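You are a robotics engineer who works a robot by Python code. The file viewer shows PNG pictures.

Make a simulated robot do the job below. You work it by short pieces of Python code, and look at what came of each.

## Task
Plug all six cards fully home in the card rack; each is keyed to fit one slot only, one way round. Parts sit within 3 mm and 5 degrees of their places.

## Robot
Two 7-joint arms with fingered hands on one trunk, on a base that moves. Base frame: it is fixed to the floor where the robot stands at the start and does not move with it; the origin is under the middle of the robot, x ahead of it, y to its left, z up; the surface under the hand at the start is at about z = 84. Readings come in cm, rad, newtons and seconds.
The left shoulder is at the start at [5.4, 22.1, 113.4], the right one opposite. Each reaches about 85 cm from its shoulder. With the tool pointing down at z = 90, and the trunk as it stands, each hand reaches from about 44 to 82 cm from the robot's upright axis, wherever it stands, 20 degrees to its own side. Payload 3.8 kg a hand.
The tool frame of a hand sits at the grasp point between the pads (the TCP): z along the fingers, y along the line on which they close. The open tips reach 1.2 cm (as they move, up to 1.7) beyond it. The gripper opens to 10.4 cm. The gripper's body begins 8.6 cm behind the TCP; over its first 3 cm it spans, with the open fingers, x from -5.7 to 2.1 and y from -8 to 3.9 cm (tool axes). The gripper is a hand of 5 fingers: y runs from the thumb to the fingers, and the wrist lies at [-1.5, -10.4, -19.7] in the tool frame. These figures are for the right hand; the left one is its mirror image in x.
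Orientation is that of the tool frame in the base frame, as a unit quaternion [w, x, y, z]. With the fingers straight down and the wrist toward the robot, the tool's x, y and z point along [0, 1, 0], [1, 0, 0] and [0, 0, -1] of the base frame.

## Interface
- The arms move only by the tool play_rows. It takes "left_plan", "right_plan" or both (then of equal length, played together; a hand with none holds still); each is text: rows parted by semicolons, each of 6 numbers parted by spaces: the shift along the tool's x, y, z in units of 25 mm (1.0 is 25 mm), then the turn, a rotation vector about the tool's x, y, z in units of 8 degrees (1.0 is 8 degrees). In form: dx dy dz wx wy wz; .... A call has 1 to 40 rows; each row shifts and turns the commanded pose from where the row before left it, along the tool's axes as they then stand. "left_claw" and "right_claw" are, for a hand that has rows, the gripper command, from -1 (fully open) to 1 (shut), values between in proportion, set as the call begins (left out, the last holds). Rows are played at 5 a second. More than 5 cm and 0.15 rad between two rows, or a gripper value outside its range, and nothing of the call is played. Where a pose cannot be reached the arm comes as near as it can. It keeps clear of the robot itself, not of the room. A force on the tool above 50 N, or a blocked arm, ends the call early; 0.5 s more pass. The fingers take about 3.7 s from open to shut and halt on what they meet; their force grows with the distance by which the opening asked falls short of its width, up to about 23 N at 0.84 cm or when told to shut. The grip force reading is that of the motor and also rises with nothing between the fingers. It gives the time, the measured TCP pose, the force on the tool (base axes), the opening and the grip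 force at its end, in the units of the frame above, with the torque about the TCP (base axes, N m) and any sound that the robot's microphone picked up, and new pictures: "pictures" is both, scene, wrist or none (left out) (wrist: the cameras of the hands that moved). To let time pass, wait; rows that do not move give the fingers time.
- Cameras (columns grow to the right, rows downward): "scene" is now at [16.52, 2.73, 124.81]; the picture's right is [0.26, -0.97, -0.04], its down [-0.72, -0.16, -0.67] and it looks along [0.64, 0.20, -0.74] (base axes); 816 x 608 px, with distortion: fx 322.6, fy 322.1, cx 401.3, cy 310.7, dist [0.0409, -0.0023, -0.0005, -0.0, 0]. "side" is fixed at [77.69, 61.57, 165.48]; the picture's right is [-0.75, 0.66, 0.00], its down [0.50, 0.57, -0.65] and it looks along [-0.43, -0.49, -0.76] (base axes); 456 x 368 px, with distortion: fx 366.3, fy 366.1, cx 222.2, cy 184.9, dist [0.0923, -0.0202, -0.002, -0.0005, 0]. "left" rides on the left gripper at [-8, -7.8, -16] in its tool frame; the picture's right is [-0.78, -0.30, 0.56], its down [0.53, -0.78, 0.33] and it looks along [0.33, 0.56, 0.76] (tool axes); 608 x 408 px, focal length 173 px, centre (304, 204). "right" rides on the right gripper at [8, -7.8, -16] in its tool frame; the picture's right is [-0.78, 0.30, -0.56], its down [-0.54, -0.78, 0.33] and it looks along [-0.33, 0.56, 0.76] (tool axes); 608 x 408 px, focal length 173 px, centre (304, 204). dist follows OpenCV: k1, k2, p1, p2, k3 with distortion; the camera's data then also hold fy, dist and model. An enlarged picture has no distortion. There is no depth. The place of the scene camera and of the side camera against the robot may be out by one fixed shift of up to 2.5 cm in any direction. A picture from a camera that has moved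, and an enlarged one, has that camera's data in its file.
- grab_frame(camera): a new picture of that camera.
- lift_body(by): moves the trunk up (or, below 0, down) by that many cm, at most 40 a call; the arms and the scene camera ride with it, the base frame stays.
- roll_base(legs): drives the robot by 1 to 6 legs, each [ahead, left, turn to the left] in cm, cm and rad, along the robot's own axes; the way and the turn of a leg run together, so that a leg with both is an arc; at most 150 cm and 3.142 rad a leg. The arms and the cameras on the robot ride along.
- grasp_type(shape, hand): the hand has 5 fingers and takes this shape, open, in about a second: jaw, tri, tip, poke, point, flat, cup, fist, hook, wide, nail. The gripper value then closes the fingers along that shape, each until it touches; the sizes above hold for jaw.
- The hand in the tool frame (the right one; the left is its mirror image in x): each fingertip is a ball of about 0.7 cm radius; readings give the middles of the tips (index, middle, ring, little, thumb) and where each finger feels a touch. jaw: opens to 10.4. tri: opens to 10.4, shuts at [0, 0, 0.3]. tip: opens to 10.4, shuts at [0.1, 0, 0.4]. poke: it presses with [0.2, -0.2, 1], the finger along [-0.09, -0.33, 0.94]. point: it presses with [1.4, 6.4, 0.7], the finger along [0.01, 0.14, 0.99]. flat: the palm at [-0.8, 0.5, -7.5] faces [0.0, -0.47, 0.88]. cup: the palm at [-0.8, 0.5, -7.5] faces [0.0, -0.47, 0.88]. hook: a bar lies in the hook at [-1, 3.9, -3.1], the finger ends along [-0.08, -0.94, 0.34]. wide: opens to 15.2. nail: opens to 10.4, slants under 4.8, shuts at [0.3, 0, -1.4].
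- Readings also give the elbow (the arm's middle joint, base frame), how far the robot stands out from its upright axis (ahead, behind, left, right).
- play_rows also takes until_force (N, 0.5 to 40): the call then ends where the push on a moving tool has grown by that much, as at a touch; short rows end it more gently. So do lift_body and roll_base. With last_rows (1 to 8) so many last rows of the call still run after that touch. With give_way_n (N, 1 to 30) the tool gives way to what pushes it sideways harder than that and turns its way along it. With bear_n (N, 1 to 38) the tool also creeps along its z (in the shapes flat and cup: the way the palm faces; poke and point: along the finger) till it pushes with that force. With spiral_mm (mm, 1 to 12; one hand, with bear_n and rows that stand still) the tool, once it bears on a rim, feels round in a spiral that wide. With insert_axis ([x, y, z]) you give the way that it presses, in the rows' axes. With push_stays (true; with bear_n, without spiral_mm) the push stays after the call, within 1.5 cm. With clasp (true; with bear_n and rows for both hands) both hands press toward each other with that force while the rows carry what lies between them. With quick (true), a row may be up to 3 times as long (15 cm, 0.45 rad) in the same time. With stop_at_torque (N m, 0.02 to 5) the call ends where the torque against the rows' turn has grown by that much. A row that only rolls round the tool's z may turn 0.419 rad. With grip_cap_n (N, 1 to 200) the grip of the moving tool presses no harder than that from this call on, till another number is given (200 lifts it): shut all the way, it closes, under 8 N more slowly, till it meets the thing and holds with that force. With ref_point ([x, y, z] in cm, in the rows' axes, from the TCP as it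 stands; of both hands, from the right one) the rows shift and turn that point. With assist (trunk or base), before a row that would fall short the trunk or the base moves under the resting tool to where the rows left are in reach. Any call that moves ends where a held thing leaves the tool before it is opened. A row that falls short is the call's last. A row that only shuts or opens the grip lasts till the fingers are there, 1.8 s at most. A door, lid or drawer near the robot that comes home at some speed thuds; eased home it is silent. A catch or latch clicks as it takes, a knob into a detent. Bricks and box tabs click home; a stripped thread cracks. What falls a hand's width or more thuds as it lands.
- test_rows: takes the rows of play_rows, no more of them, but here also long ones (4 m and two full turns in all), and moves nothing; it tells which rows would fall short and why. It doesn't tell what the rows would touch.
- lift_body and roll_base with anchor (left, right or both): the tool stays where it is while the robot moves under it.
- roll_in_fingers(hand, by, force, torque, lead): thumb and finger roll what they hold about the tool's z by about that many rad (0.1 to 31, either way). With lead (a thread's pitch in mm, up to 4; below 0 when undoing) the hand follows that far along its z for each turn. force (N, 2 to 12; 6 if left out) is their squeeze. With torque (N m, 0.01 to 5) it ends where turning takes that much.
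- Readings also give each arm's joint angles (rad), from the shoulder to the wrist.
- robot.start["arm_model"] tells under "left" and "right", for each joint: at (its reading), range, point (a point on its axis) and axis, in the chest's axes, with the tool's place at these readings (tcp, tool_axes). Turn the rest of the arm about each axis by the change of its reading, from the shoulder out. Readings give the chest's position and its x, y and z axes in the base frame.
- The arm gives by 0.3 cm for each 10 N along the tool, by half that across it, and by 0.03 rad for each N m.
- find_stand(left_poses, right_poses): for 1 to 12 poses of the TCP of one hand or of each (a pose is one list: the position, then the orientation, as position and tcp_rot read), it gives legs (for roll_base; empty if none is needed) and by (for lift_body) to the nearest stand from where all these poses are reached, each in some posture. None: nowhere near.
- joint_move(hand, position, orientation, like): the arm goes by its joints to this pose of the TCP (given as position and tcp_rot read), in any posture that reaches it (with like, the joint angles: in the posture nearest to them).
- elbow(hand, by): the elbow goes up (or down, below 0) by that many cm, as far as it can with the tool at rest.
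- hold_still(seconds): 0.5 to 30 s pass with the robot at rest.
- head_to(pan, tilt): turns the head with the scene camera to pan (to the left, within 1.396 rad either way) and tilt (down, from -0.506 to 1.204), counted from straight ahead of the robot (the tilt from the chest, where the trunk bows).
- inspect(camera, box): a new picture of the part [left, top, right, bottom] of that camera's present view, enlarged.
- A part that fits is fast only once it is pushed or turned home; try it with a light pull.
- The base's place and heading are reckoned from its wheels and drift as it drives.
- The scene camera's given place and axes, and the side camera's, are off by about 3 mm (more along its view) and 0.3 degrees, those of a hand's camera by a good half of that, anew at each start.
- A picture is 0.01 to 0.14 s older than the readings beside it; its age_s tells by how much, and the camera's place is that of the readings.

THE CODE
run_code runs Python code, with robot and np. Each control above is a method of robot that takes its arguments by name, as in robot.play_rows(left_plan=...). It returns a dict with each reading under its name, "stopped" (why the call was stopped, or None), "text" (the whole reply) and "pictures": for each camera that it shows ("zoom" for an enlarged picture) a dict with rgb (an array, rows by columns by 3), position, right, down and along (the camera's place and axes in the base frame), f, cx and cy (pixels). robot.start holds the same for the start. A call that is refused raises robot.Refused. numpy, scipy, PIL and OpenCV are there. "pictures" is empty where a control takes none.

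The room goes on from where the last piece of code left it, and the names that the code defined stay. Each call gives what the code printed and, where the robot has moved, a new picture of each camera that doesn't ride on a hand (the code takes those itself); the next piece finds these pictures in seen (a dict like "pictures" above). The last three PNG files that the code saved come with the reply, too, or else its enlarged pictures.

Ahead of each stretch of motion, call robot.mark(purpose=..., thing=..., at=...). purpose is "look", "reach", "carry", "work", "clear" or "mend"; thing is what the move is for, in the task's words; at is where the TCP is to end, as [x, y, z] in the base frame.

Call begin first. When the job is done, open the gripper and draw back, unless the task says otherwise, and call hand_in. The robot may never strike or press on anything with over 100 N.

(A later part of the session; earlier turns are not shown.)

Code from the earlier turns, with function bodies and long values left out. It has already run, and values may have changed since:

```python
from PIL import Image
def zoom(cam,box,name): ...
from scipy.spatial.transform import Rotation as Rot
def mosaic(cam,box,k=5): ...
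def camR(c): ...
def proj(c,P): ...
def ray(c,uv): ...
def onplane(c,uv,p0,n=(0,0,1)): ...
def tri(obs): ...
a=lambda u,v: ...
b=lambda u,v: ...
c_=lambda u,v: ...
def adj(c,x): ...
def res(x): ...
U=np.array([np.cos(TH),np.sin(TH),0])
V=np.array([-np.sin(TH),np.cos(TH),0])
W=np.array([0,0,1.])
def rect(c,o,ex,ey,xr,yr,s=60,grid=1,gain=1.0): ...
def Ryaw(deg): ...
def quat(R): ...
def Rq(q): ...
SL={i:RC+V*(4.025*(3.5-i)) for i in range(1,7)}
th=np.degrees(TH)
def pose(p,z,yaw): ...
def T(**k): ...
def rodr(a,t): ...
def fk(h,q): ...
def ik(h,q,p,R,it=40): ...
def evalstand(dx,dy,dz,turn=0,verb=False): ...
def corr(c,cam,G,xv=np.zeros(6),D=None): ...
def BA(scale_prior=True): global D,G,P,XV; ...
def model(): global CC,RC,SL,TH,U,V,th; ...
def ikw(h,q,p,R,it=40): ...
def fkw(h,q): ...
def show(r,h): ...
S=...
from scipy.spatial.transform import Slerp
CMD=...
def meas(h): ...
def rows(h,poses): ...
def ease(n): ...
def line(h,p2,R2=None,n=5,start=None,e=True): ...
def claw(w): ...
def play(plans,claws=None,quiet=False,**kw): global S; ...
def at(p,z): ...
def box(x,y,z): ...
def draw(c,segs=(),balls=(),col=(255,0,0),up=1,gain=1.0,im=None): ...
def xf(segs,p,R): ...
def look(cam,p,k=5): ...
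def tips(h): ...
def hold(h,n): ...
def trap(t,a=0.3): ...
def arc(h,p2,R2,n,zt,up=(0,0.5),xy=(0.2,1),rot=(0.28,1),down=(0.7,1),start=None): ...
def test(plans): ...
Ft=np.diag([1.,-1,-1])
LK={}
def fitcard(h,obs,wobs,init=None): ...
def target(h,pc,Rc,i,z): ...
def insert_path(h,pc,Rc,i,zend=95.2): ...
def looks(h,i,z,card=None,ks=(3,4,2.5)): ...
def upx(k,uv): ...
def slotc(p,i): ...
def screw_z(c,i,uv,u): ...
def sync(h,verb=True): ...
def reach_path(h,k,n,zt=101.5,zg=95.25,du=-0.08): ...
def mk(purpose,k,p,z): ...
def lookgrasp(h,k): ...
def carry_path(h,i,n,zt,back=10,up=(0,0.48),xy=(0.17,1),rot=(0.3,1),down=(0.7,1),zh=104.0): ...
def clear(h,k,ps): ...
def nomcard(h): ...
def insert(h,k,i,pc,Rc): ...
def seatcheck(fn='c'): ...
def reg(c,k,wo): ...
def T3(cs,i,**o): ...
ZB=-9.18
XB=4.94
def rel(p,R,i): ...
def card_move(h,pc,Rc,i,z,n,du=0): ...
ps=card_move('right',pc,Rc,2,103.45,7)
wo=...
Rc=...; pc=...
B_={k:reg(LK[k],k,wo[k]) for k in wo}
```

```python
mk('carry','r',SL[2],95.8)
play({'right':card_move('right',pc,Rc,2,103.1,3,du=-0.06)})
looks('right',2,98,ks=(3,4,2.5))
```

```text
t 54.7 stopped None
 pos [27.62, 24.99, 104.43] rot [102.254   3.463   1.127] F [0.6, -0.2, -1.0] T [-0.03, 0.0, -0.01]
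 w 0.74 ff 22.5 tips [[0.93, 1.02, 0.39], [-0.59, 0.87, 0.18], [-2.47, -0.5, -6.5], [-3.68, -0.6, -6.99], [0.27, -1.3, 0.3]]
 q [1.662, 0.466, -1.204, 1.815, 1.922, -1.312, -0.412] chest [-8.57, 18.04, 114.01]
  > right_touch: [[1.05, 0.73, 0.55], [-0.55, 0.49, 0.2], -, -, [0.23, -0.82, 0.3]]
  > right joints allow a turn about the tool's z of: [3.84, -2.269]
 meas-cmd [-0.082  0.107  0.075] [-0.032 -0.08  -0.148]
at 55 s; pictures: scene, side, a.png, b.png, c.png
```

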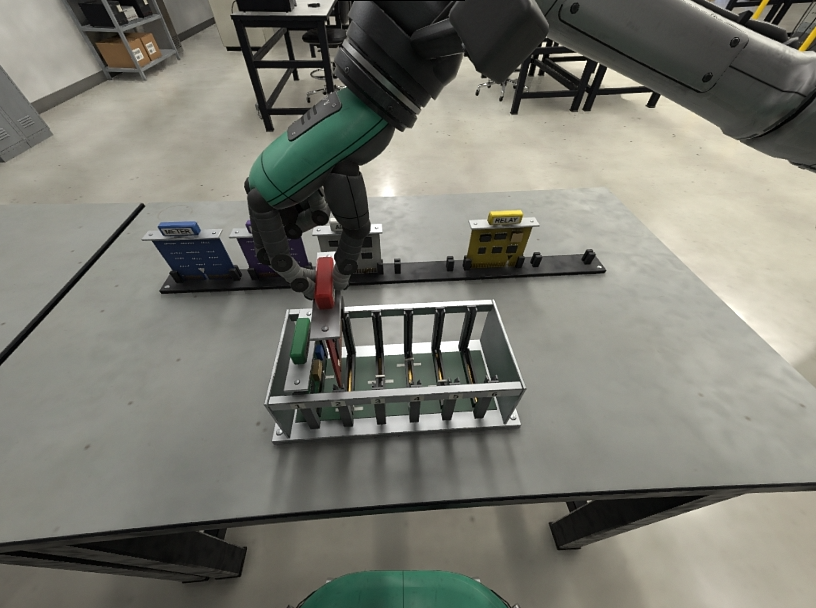

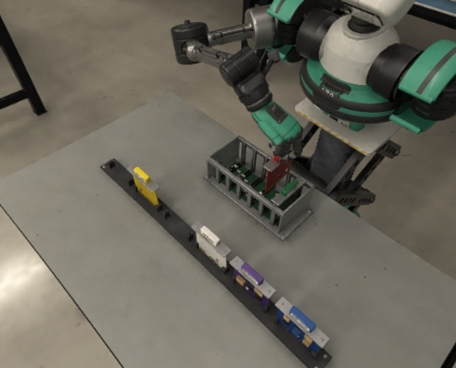

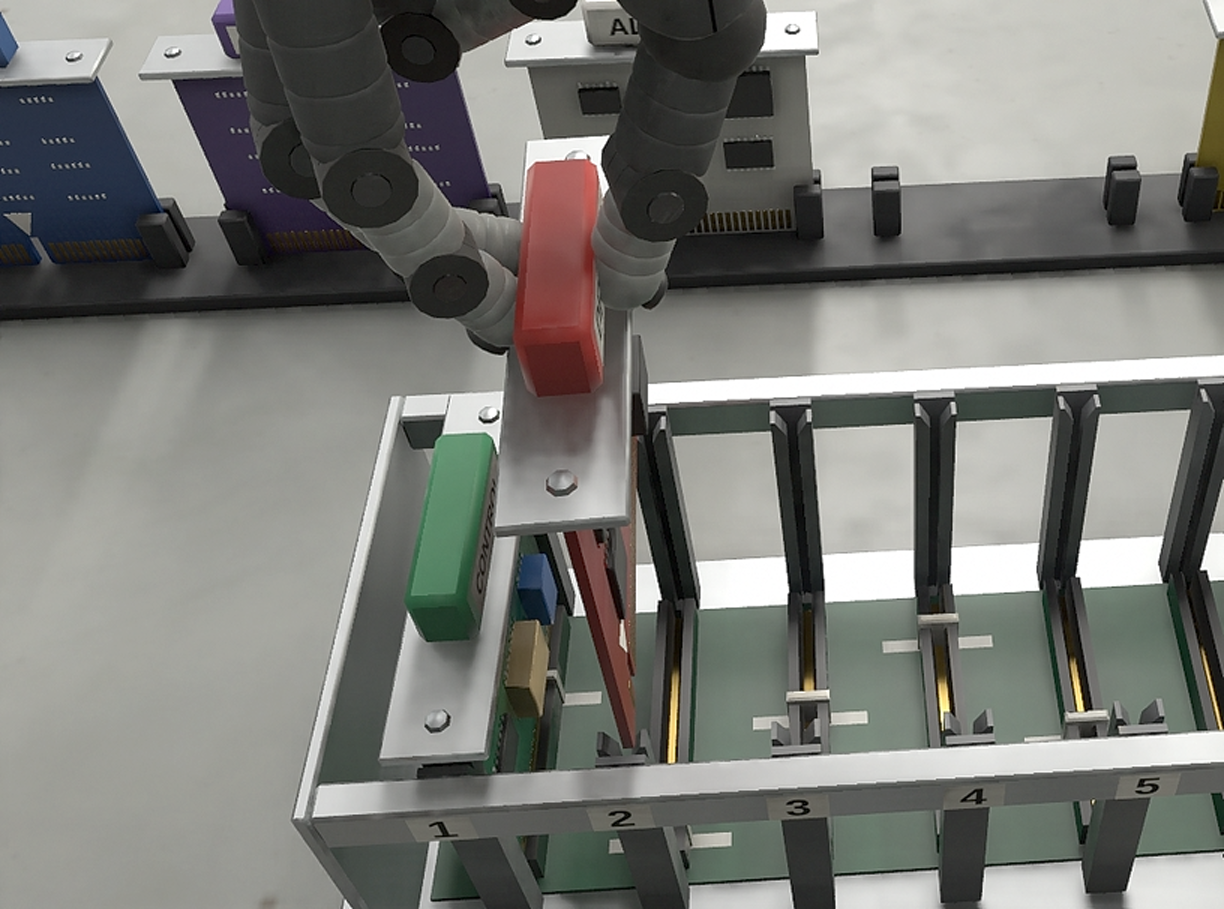

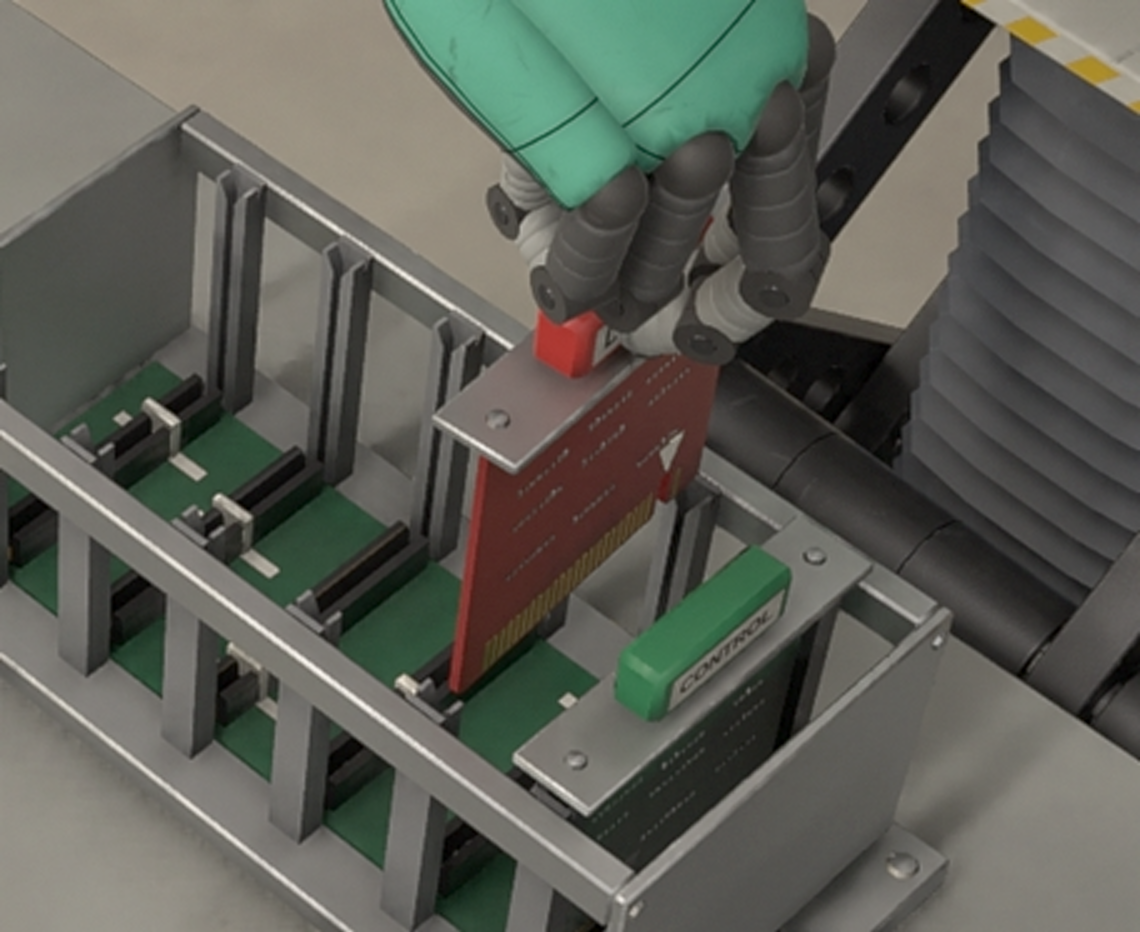

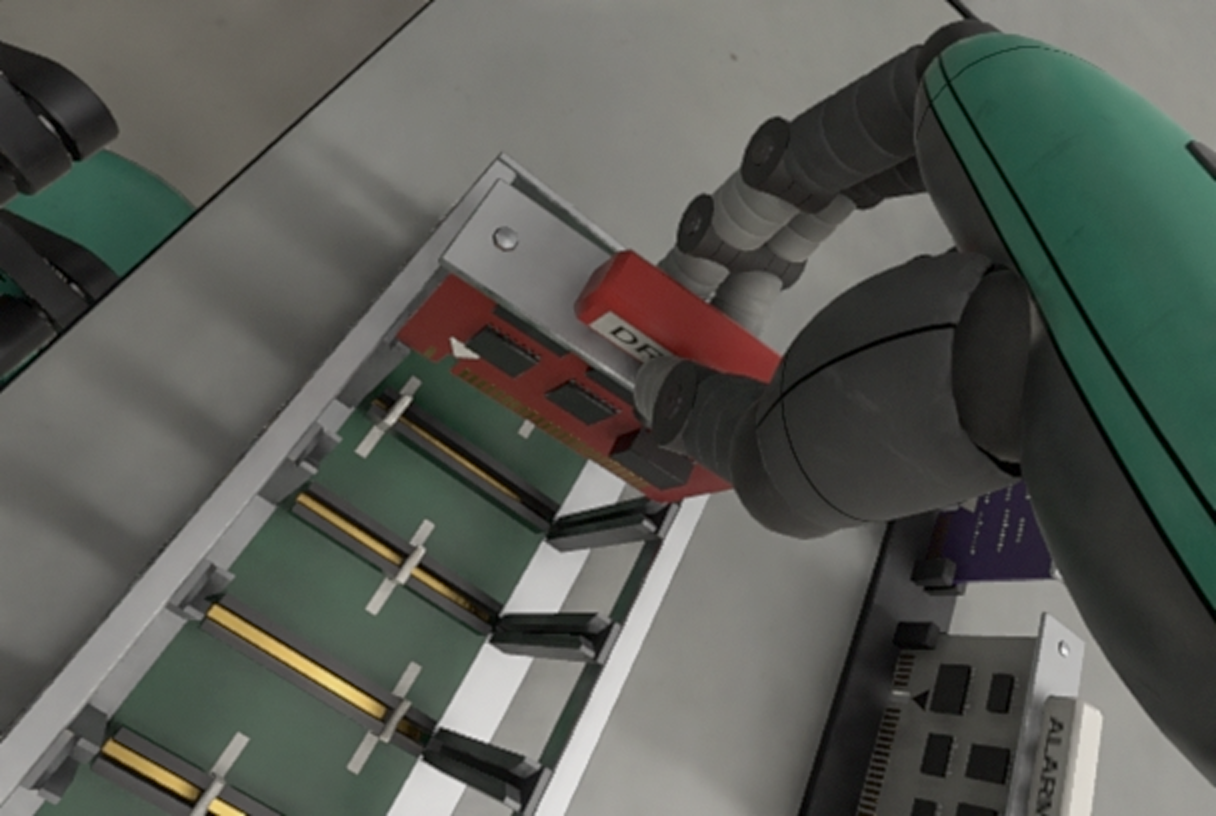

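```python
wo={'scene':dict(wL=(533,39),wR=(793,28),pL=(172,52),bR=(74,56),k3=(808,694),k4=(938,617),k5=(1086,715)),
  'side':dict(NL=(902,864),k6=(161,409),k5=(233,506)),
  'right':dict(k2=(396,411),k3=(409,566),k4=(395,721),wL=(1064,648))}
pc,Rc=fitcard('right',{'scene':[((4.6,0,.1),(562,482)),((XB,0,ZB),(629,747)),((5.5,-1.2,0),(494,528)),((5.5,1.2,0),(630,519)),((-5.5,-1.2,0),(527,141))],
 'side':[((-4.6,0,.1),(497,418)),((-XB,0,ZB),(455,691)),((3.3,-.12,-7.85),(667,472)),((-5.5,-1.2,0),(514,468)),((-5.5,1.2,0),(433,417))],
 'right':[((4.6,0,.1),(506,238)),((XB,.12,ZB),(397,339)),((-XB,.12,ZB),(664,503)),((3.3,.12,-7.85),(454,358))]},wo)
rel(pc,Rc,2)
B_={k:reg(LK[k],k,wo[k]) for k in wo}
T3(B_,2,scene=(635,747),right=(397,339));T3(B_,2,side=(450,689),right=(664,503));
```

```text
scene [[0.6, -1.0], [-0.6, 0.3], [-1.1, 2.1], [0.2, -0.8], [-1.8, -0.4]] | [[-0.3, 0.4], [-0.5, 0.9], [0.7, -0.2], [0.1, -0.3], [0.1, -0.9], [0.9, 0.5], [0.1, -0.5]] [ 0.026  0.042 -0.002] [-0.029  0.005  0.007]
side [[0.8, -0.7], [0.0, -0.4], [-1.4, 1.1], [1.4, -0.2], [-2.3, -0.9]] | [[1.2, -0.3], [-0.4, 1.1], [-0.5, 0.6]] [ 0.006  0.004 -0.005] [ 0.014 -0.013  0.005]
right [[0.7, 2.4], [-0.4, -1.1], [-3.5, 0.1], [1.5, -0.3]] | [[1.9, -1.0], [2.1, -0.1], [-0.6, 1.1], [-0.5, 0.4]] [0.356 0.084 0.004] [ 0.072 -0.152 -0.084]
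in hand [-0.107 -0.313  1.29 ] [ 0.772 -3.769  5.685]
   (0, 0, 0) [ -0.344  -0.081 103.127]
   (4.94, 0, -9.18) [-5.206 -0.214 93.906]
   (-4.94, 0, -9.18) [ 4.657  0.359 93.991]
    [-5.166 -0.348 93.862] [[-1.1, -0.4], [-0.7, 0.5]]
    [ 4.759  0.288 94.07 ] [[0.2, 0.0], [0.0, 0.2]]
at 55 s; pictures: none, as the robot has not moved
```

```python
def enter(h,pc,Rc,i,z0,n,du=0,zend=100.3,uf=4,**kw):
    ps=card_move(h,pc,Rc,i,z0,n,du);p1,R1=ps[-1];z=0;k=0
    while z<z0-zend-1e-6:
        z=min(z+[0.15,0.25,0.3,0.3,0.35,0.45][min(k,5)],z0-zend);k+=1;ps.append((p1-z*W,R1))
    play({h:ps},until_force=uf,**kw)
    if S['stopped']: sync(h)
enter('right',pc,Rc,2,103.1,3,du=-0.04)
looks('right',2,96,ks=(3,4,2.5))
```

```text
t 57.3 stopped None
 pos [28.04, 24.95, 101.56] rot [99.053  4.063  0.484] F [0.8, -0.7, -0.7] T [0.03, 0.01, 0.0]
 w 0.75 ff 22.9 tips [[0.93, 1.02, 0.39], [-0.65, 0.87, 0.15], [-2.47, -0.5, -6.5], [-3.68, -0.6, -6.99], [0.27, -1.3, 0.3]]
 q [1.637, 0.485, -1.257, 1.841, 1.868, -1.257, -0.37] chest [-8.56, 18.04, 114.0]
  > right_touch: [[1.0, 0.68, 0.58], [-0.66, 0.56, 0.17], -, -, [0.22, -0.77, 0.32]]
  > right joints allow a turn about the tool's z of: [3.665, -2.443]
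 meas-cmd [ 0.058 -0.108 -0.002] [0.105 0.194 0.063]
at 57 s; pictures: scene, side, a.png, b.png, c.png
```

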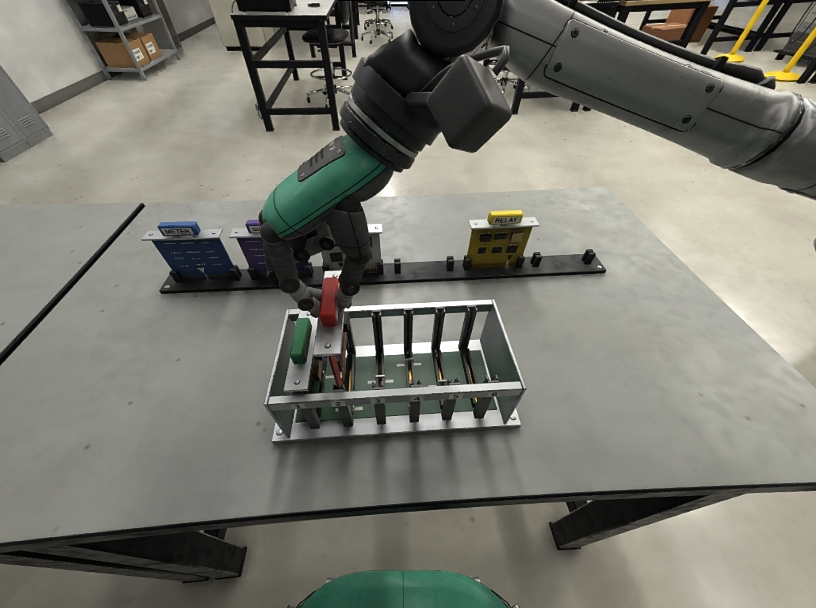

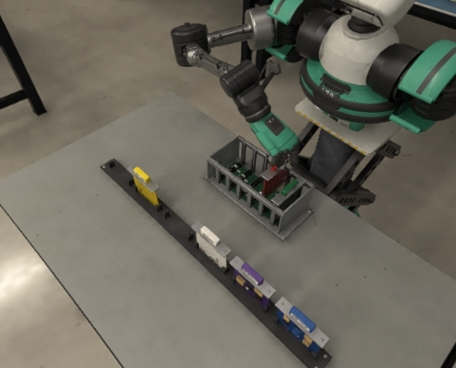

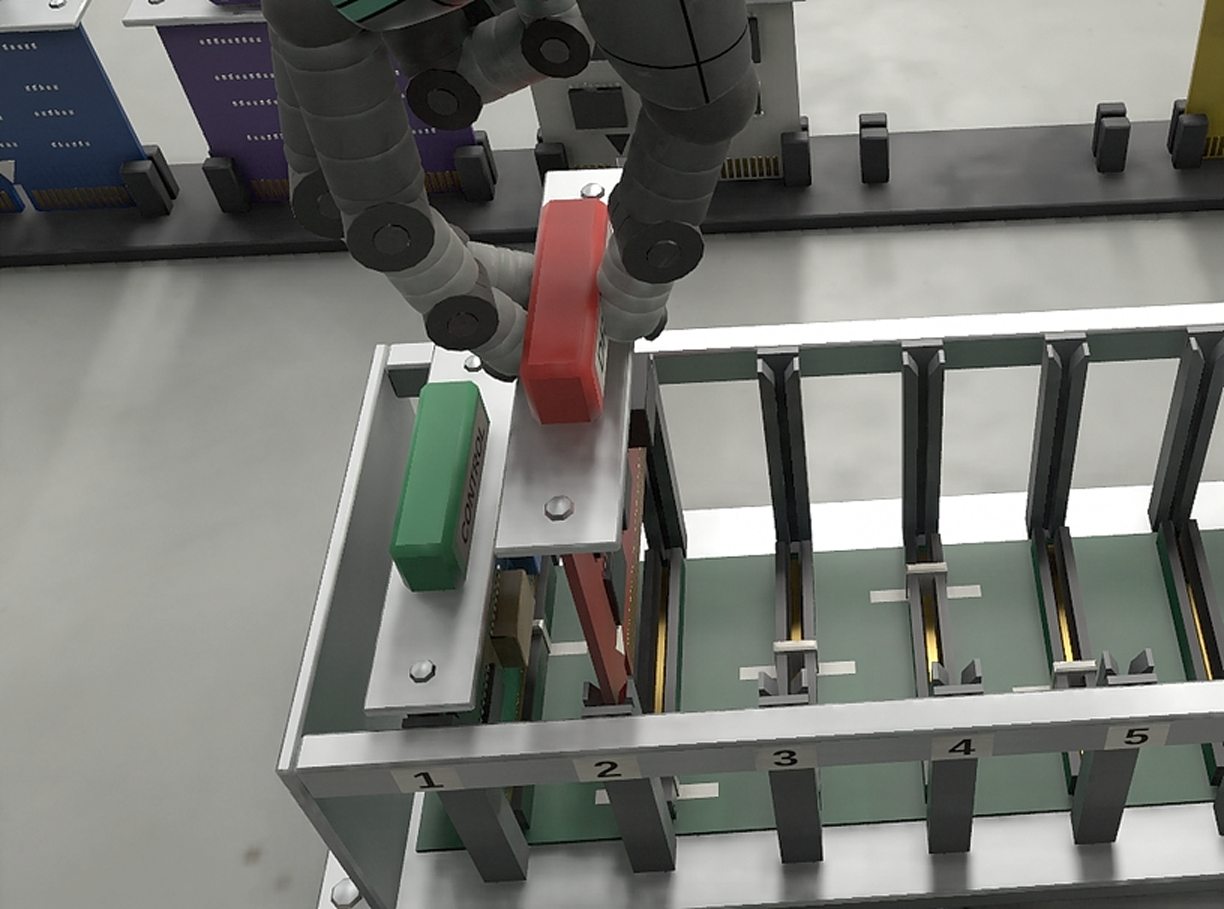

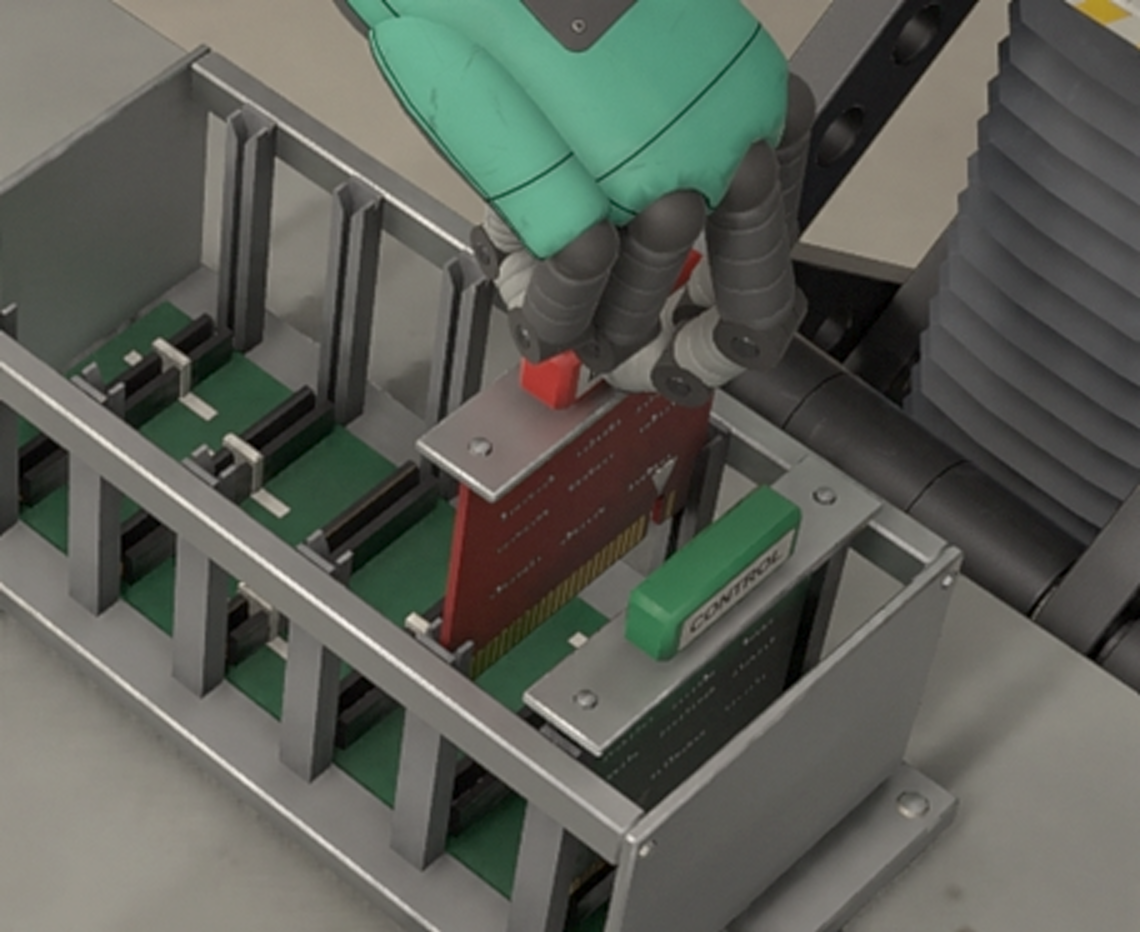

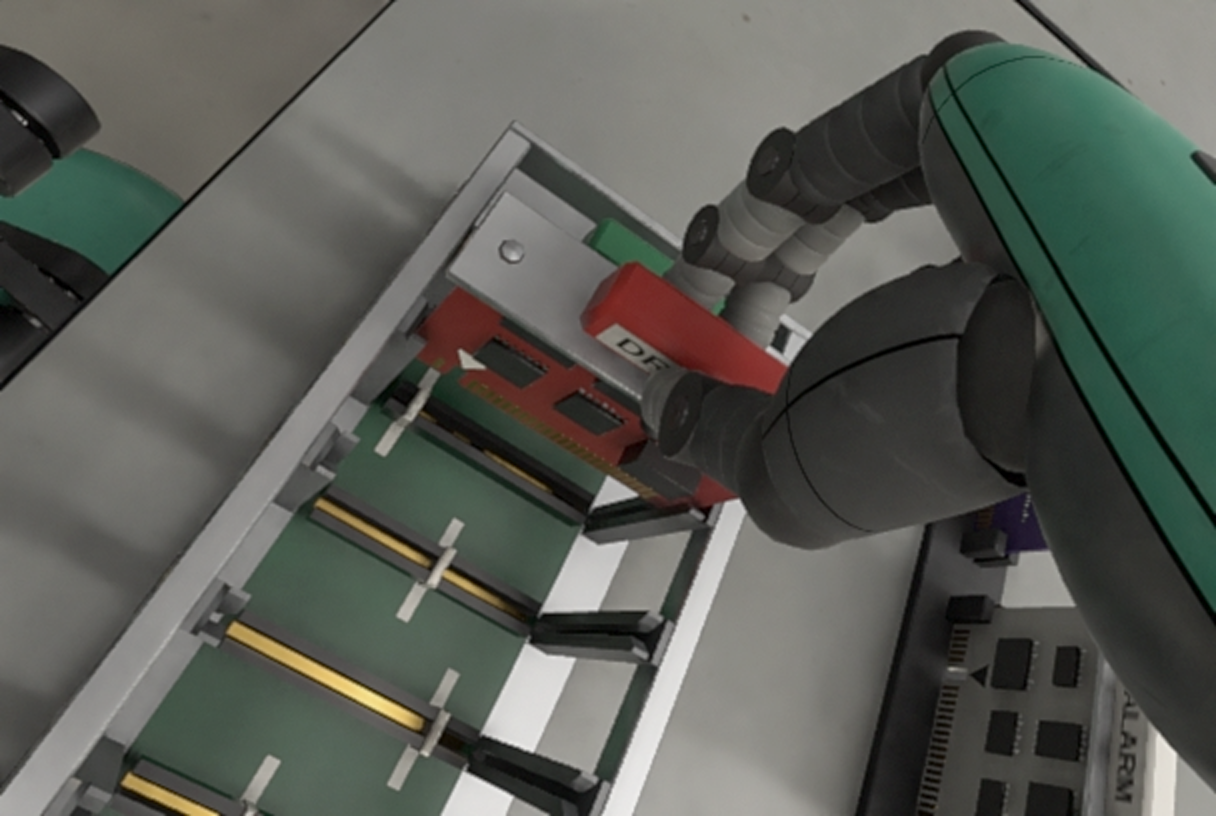

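```python
def press(h,k,i,zc=94.65,**kw):
    mk('work',k,SL[i],95.8)
    p,R=CMD[h];z=p[2];ps=[]
    while z>zc+1e-6:
        z=max(z-(0.48 if z>97.2 else 0.3),zc);ps.append((at(p,z),R))
    ps+=[ps[-1]]*2
    play({h:ps},until_force=26,**kw)
    if S['stopped']: sync(h)
press('right','r',2)
seatcheck()
```

```text
t 61.5 stopped None
 pos [27.99, 24.93, 95.82] rot [98.778  3.825  1.892] F [-0.4, -5.7, 23.1] T [0.47, 0.05, -0.04]
 w 0.84 ff 22.8 tips [[0.93, 0.96, 0.33], [-0.9, 0.83, 0.22], [-2.47, -0.5, -6.5], [-3.68, -0.6, -6.99], [0.21, -1.23, 0.2]]
 q [1.534, 0.522, -1.325, 1.876, 1.784, -1.15, -0.422] chest [-8.85, 18.05, 114.21]
  > right_touch: [[0.97, 0.84, 0.85], [-0.79, 0.44, 0.18], -, -, [0.21, -0.91, 0.3]]
  > right joints allow a turn about the tool's z of: [3.665, -2.618]
  > heard: snap
 meas-cmd [ 0.008 -0.128  1.17 ] [ 1.495 -0.039 -0.213]
at 62 s; pictures: scene, side, c.png
```

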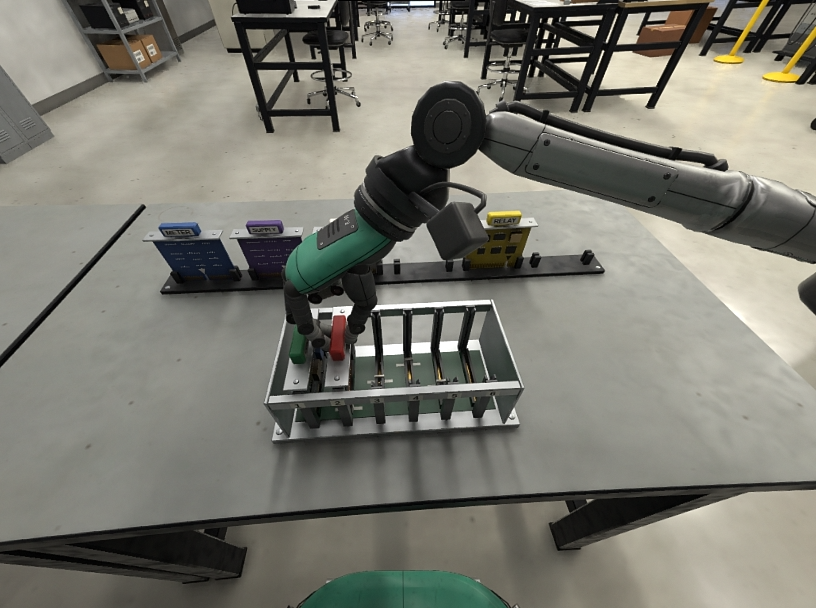

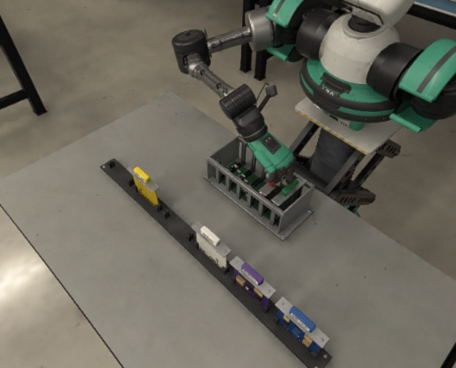

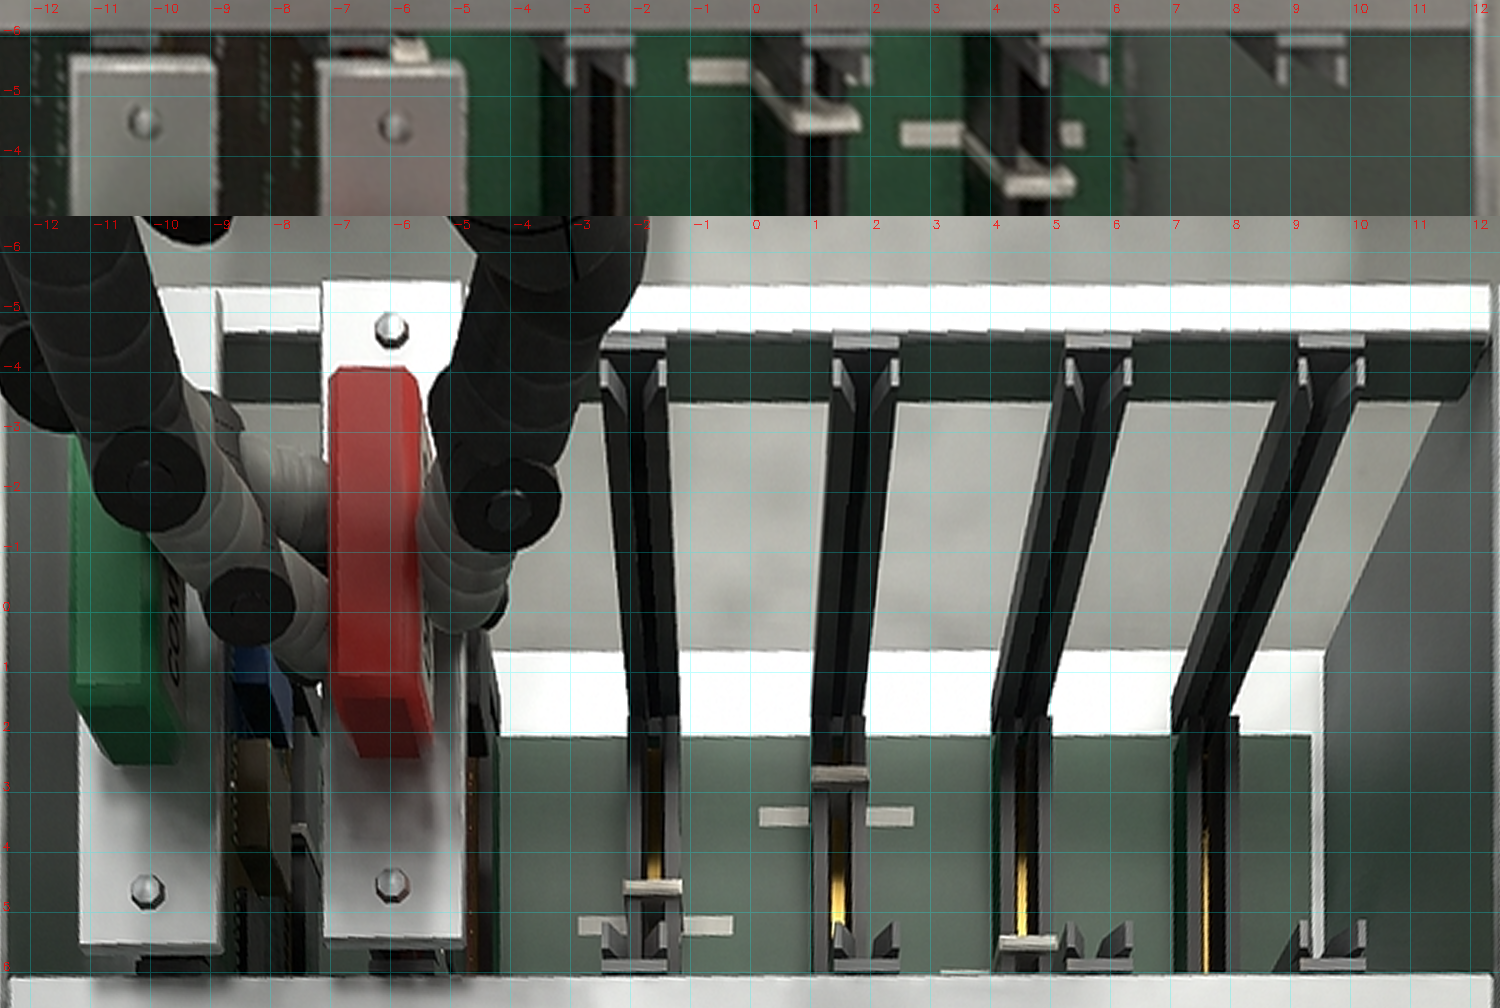

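```python
def pull(h,dz=0.27):
    p,R=CMD[h];z0=meas(h)[0][2]
    ps=line(h,at(p,z0+dz),n=4);ps+=[ps[-1]]*2
    play({h:ps})
pull('right')
seatcheck('a')
```

```text
t 62.8 stopped None
 pos [28.02, 24.98, 95.93] rot [98.816  4.081  0.721] F [-0.4, -2.8, -4.8] T [0.2, -0.06, -0.05]
 w 0.77 ff 22.8 tips [[0.93, 0.96, 0.33], [-0.81, 0.89, 0.24], [-2.47, -0.5, -6.5], [-3.68, -0.6, -6.99], [0.21, -1.23, 0.2]]
 q [1.543, 0.515, -1.325, 1.874, 1.784, -1.171, -0.41] chest [-8.61, 18.14, 113.98]
  > right_touch: [[0.92, 0.64, 0.32], [-0.81, 0.47, 0.14], -, -, [0.29, -0.93, 0.27]]
  > right joints allow a turn about the tool's z of: [3.665, -2.618]
 meas-cmd [ 0.038 -0.078 -0.16 ] [ 0.326  0.213 -0.173]
at 63 s; pictures: scene, side, a.png
```

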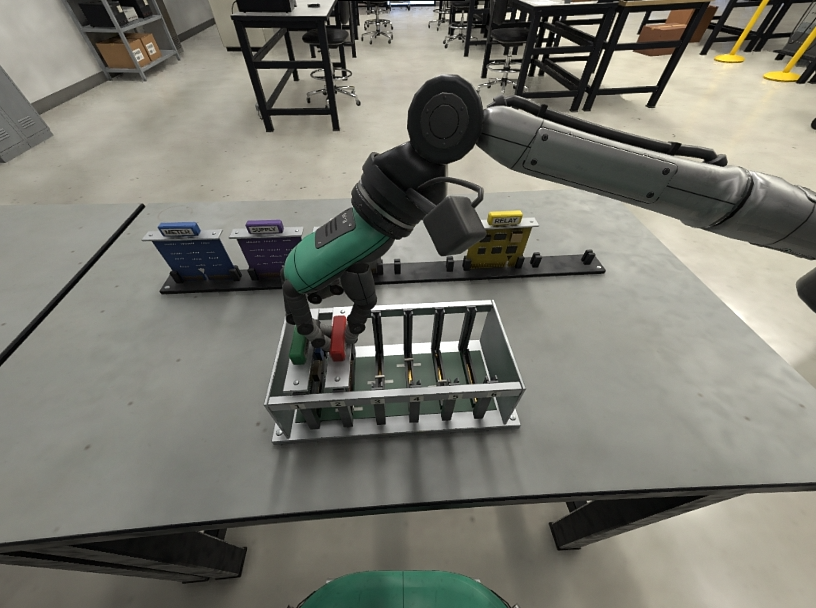

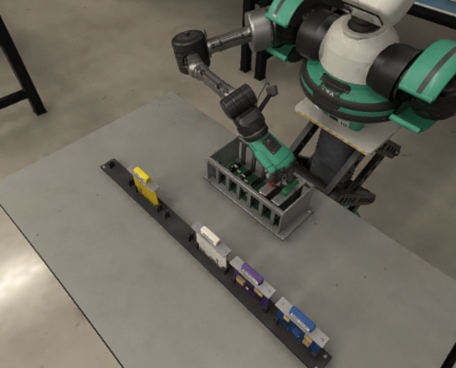

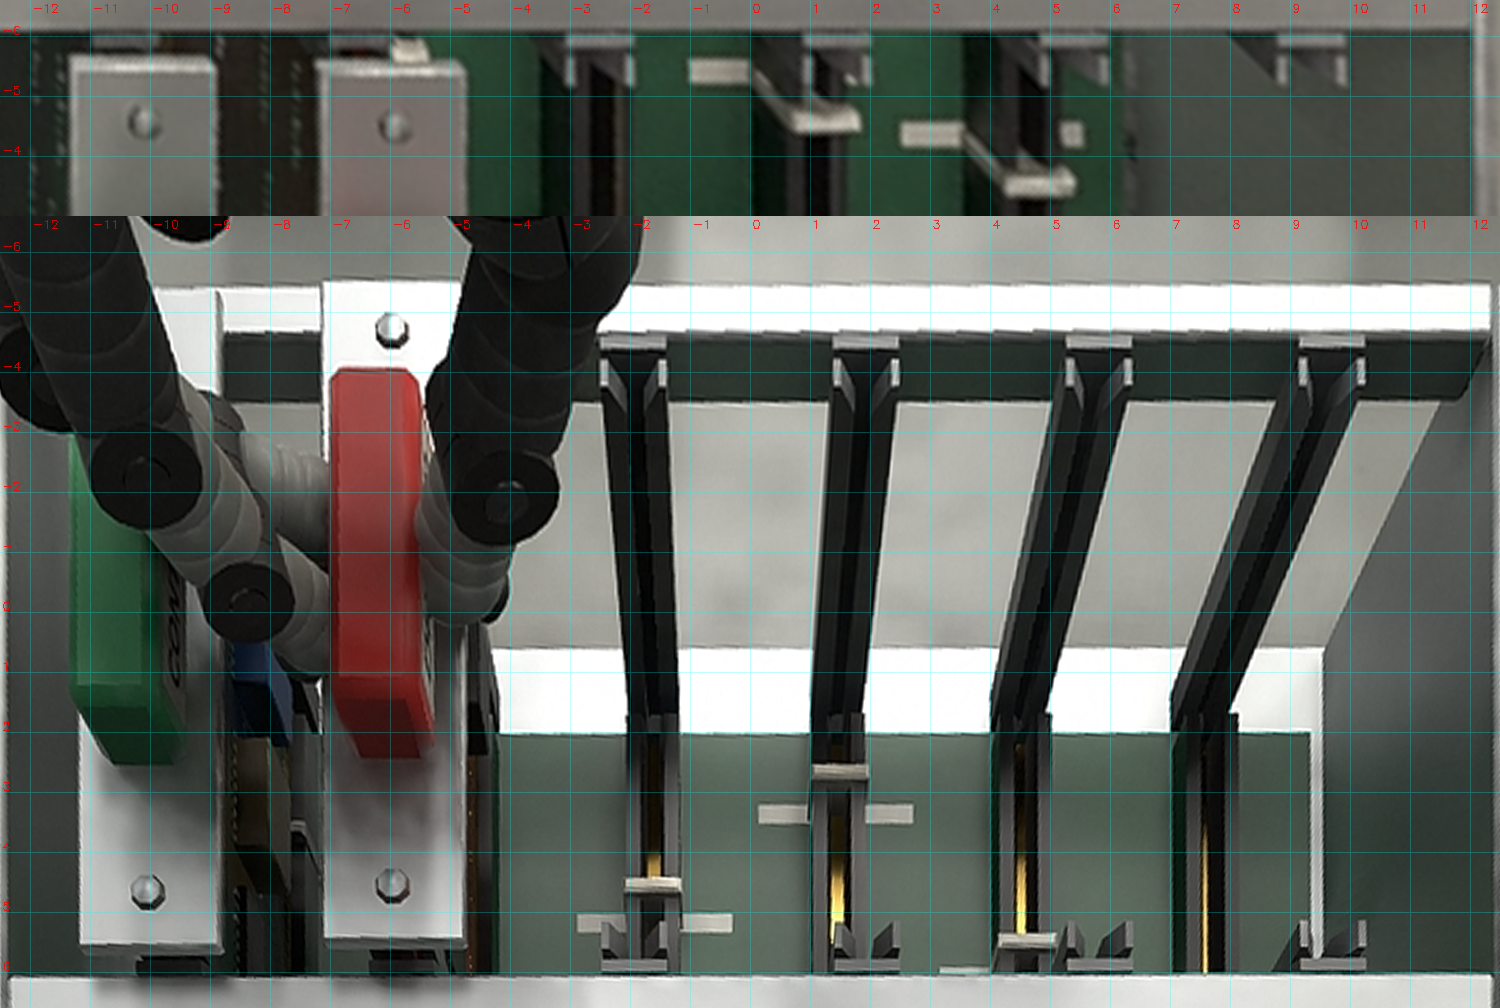

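```python
def screws(slots,cams=('scene','side','right'),fn='a',z=94.58):
    out=[]
    for cam in cams:
        row=[]
        for i in slots:
            for s_ in (1,-1):
                p=at(SL[i]+4.6*s_*U,z);c=look(cam,p,6)
                row.append(rect(c,p,-V,-U,(-1.5,1.5),(-1.2,1.2),s=120,grid=0.5,gain=1.1))
        out.append(np.hstack(row))
    Image.fromarray(np.vstack(out)).save(fn+'.png')
screws([1,2])
```

```text
at 63 s; pictures: a.png
```

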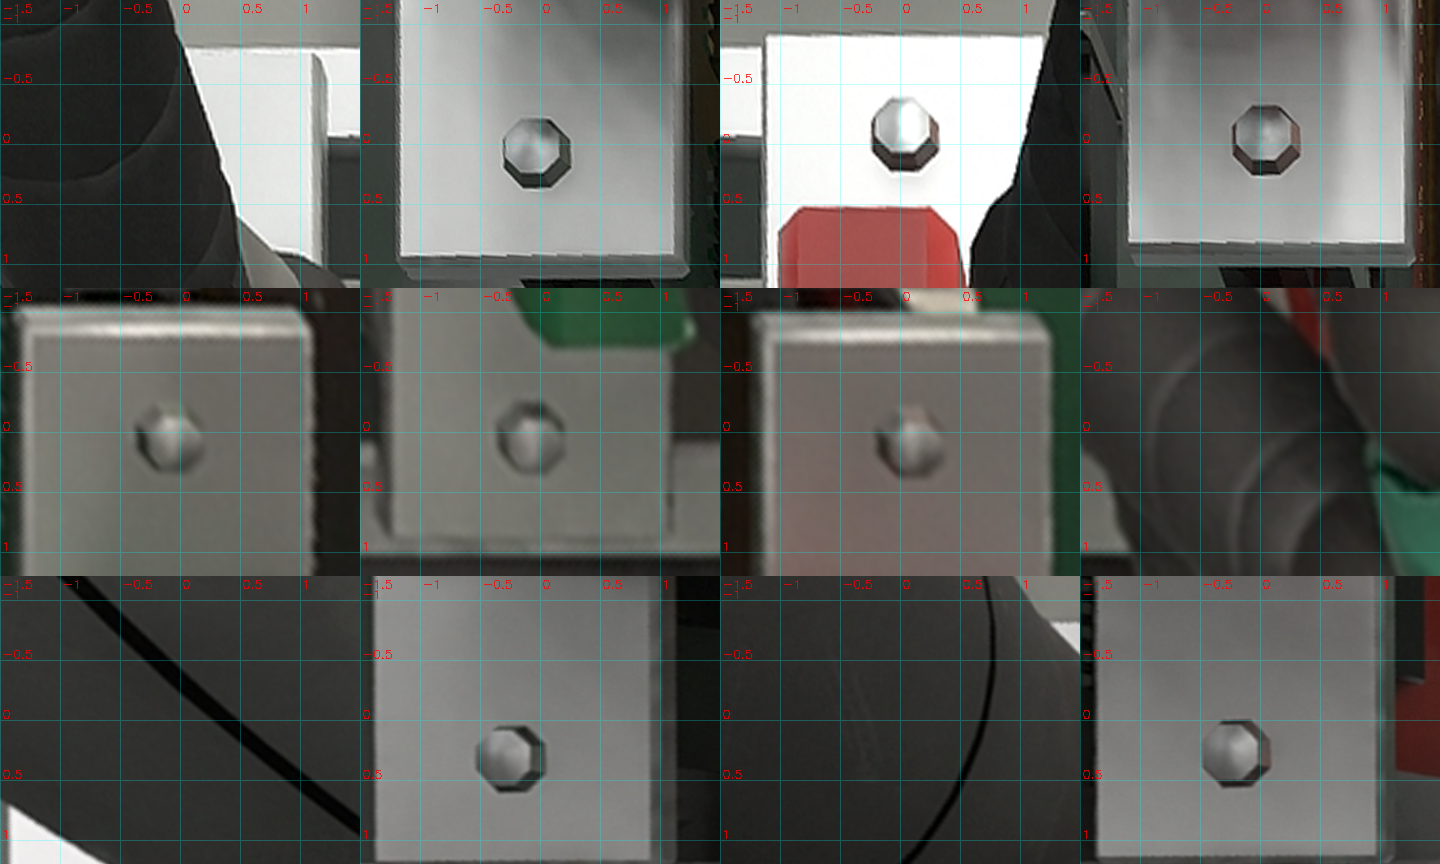

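```python
def tilt(h,deg,axis,pose=None):
    p,R=pose or CMD[h];g=p+R@[0,-0.15,0.3];dR=Rot.from_rotvec(np.radians(deg)*axis).as_matrix()
    return g+dR@(p-g),dR@R
p1,R1=tilt('right',5,U)
ps=line('right',at(p1,95.5),R1,4,e=False);ps+=line('right',at(p1,94.7),R1,3,start=ps[-1],e=False);ps+=[ps[-1]]*2
play({'right':ps},until_force=32)
if S['stopped']: sync('right')
screws([1,2])
```

```text
t 64.8 stopped None
 pos [28.08, 24.92, 95.63] rot [98.668  3.656  5.706] F [-0.3, -3.0, 18.6] T [-0.22, -0.08, -0.05]
 w 0.84 ff 22.8 tips [[0.9, 1.12, 0.42], [-0.82, 1.03, 0.26], [-2.47, -0.5, -6.5], [-3.68, -0.6, -6.99], [0.25, -1.21, 0.16]]
 q [1.485, 0.562, -1.295, 1.906, 1.785, -1.105, -0.463] chest [-8.82, 18.07, 114.03]
  > right_touch: [[0.91, 0.73, 0.42], [-0.81, 0.49, 0.17], -, -, [0.07, -1.03, 0.59]]
  > right joints allow a turn about the tool's z of: [3.142, -2.618]
 meas-cmd [ 0.097 -0.112  0.93 ] [ 0.31  -0.463 -0.354]
at 65 s; pictures: scene, side, a.png
```

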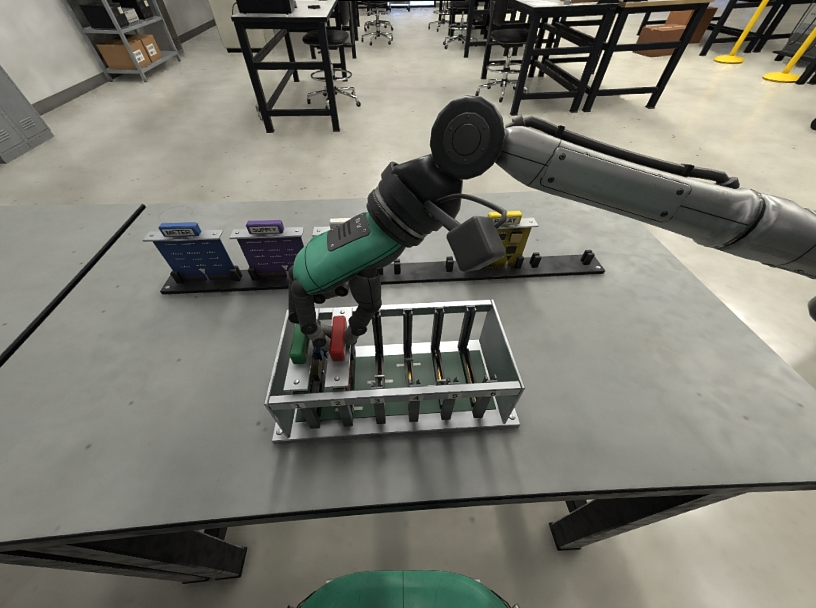

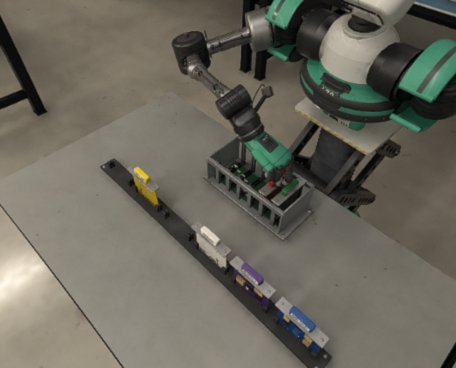

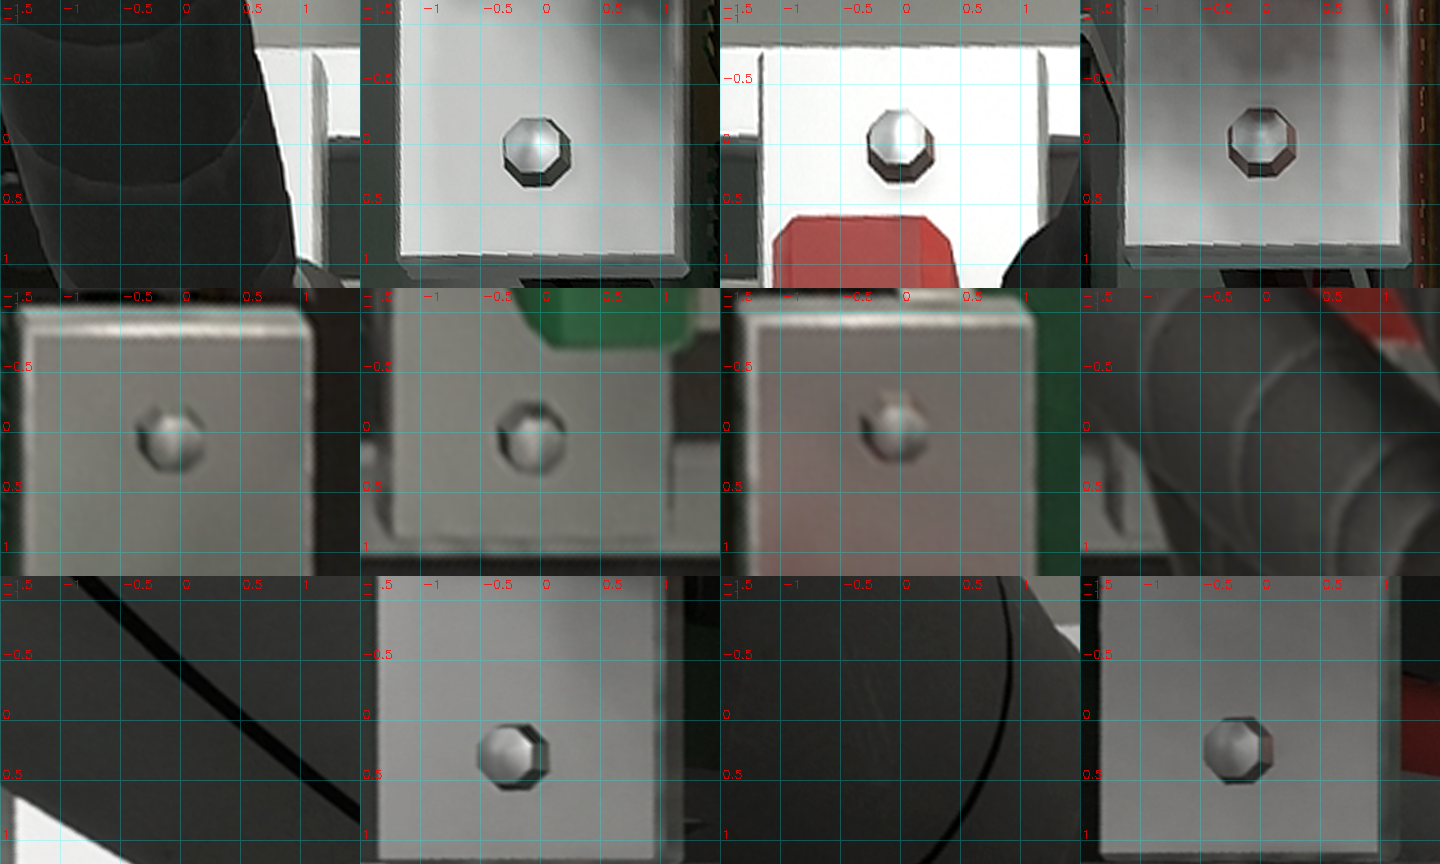

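```python
mk('clear','r',SL[2],100.0)
p,R=CMD['right']
ps=[(at(p,z),R) for z in (95.2,95.65,95.85,96.0,96.15)]
play({'right':ps},{'right':claw(1.7)})
c=look('scene',at(SL[2],96),5);Image.fromarray(draw(c,up=1.3,gain=1.4)).save('a.png')
```

```text
t 66.2 stopped None
 pos [28.09, 24.98, 96.14] rot [99.132  3.87   5.215] F [0.3, -2.2, 1.2] T [0.04, -0.02, -0.06]
 w 1.71 ff 0.0 tips [[0.86, 1.5, 0.57], [-0.88, 1.18, 0.19], [-2.47, -0.5, -6.5], [-3.68, -0.6, -6.99], [0.29, -1.55, 0.31]]
 q [1.492, 0.555, -1.288, 1.899, 1.798, -1.124, -0.461] chest [-8.63, 18.01, 114.03]
  > right_touch: [-, [-0.8, 3.3, 0.01], -, -, -]
  > right joints allow a turn about the tool's z of: [3.84, -2.618]
 meas-cmd [ 0.107 -0.052 -0.01 ] [-0.15  -0.295  0.128]
at 66 s; pictures: scene, side, a.png
```

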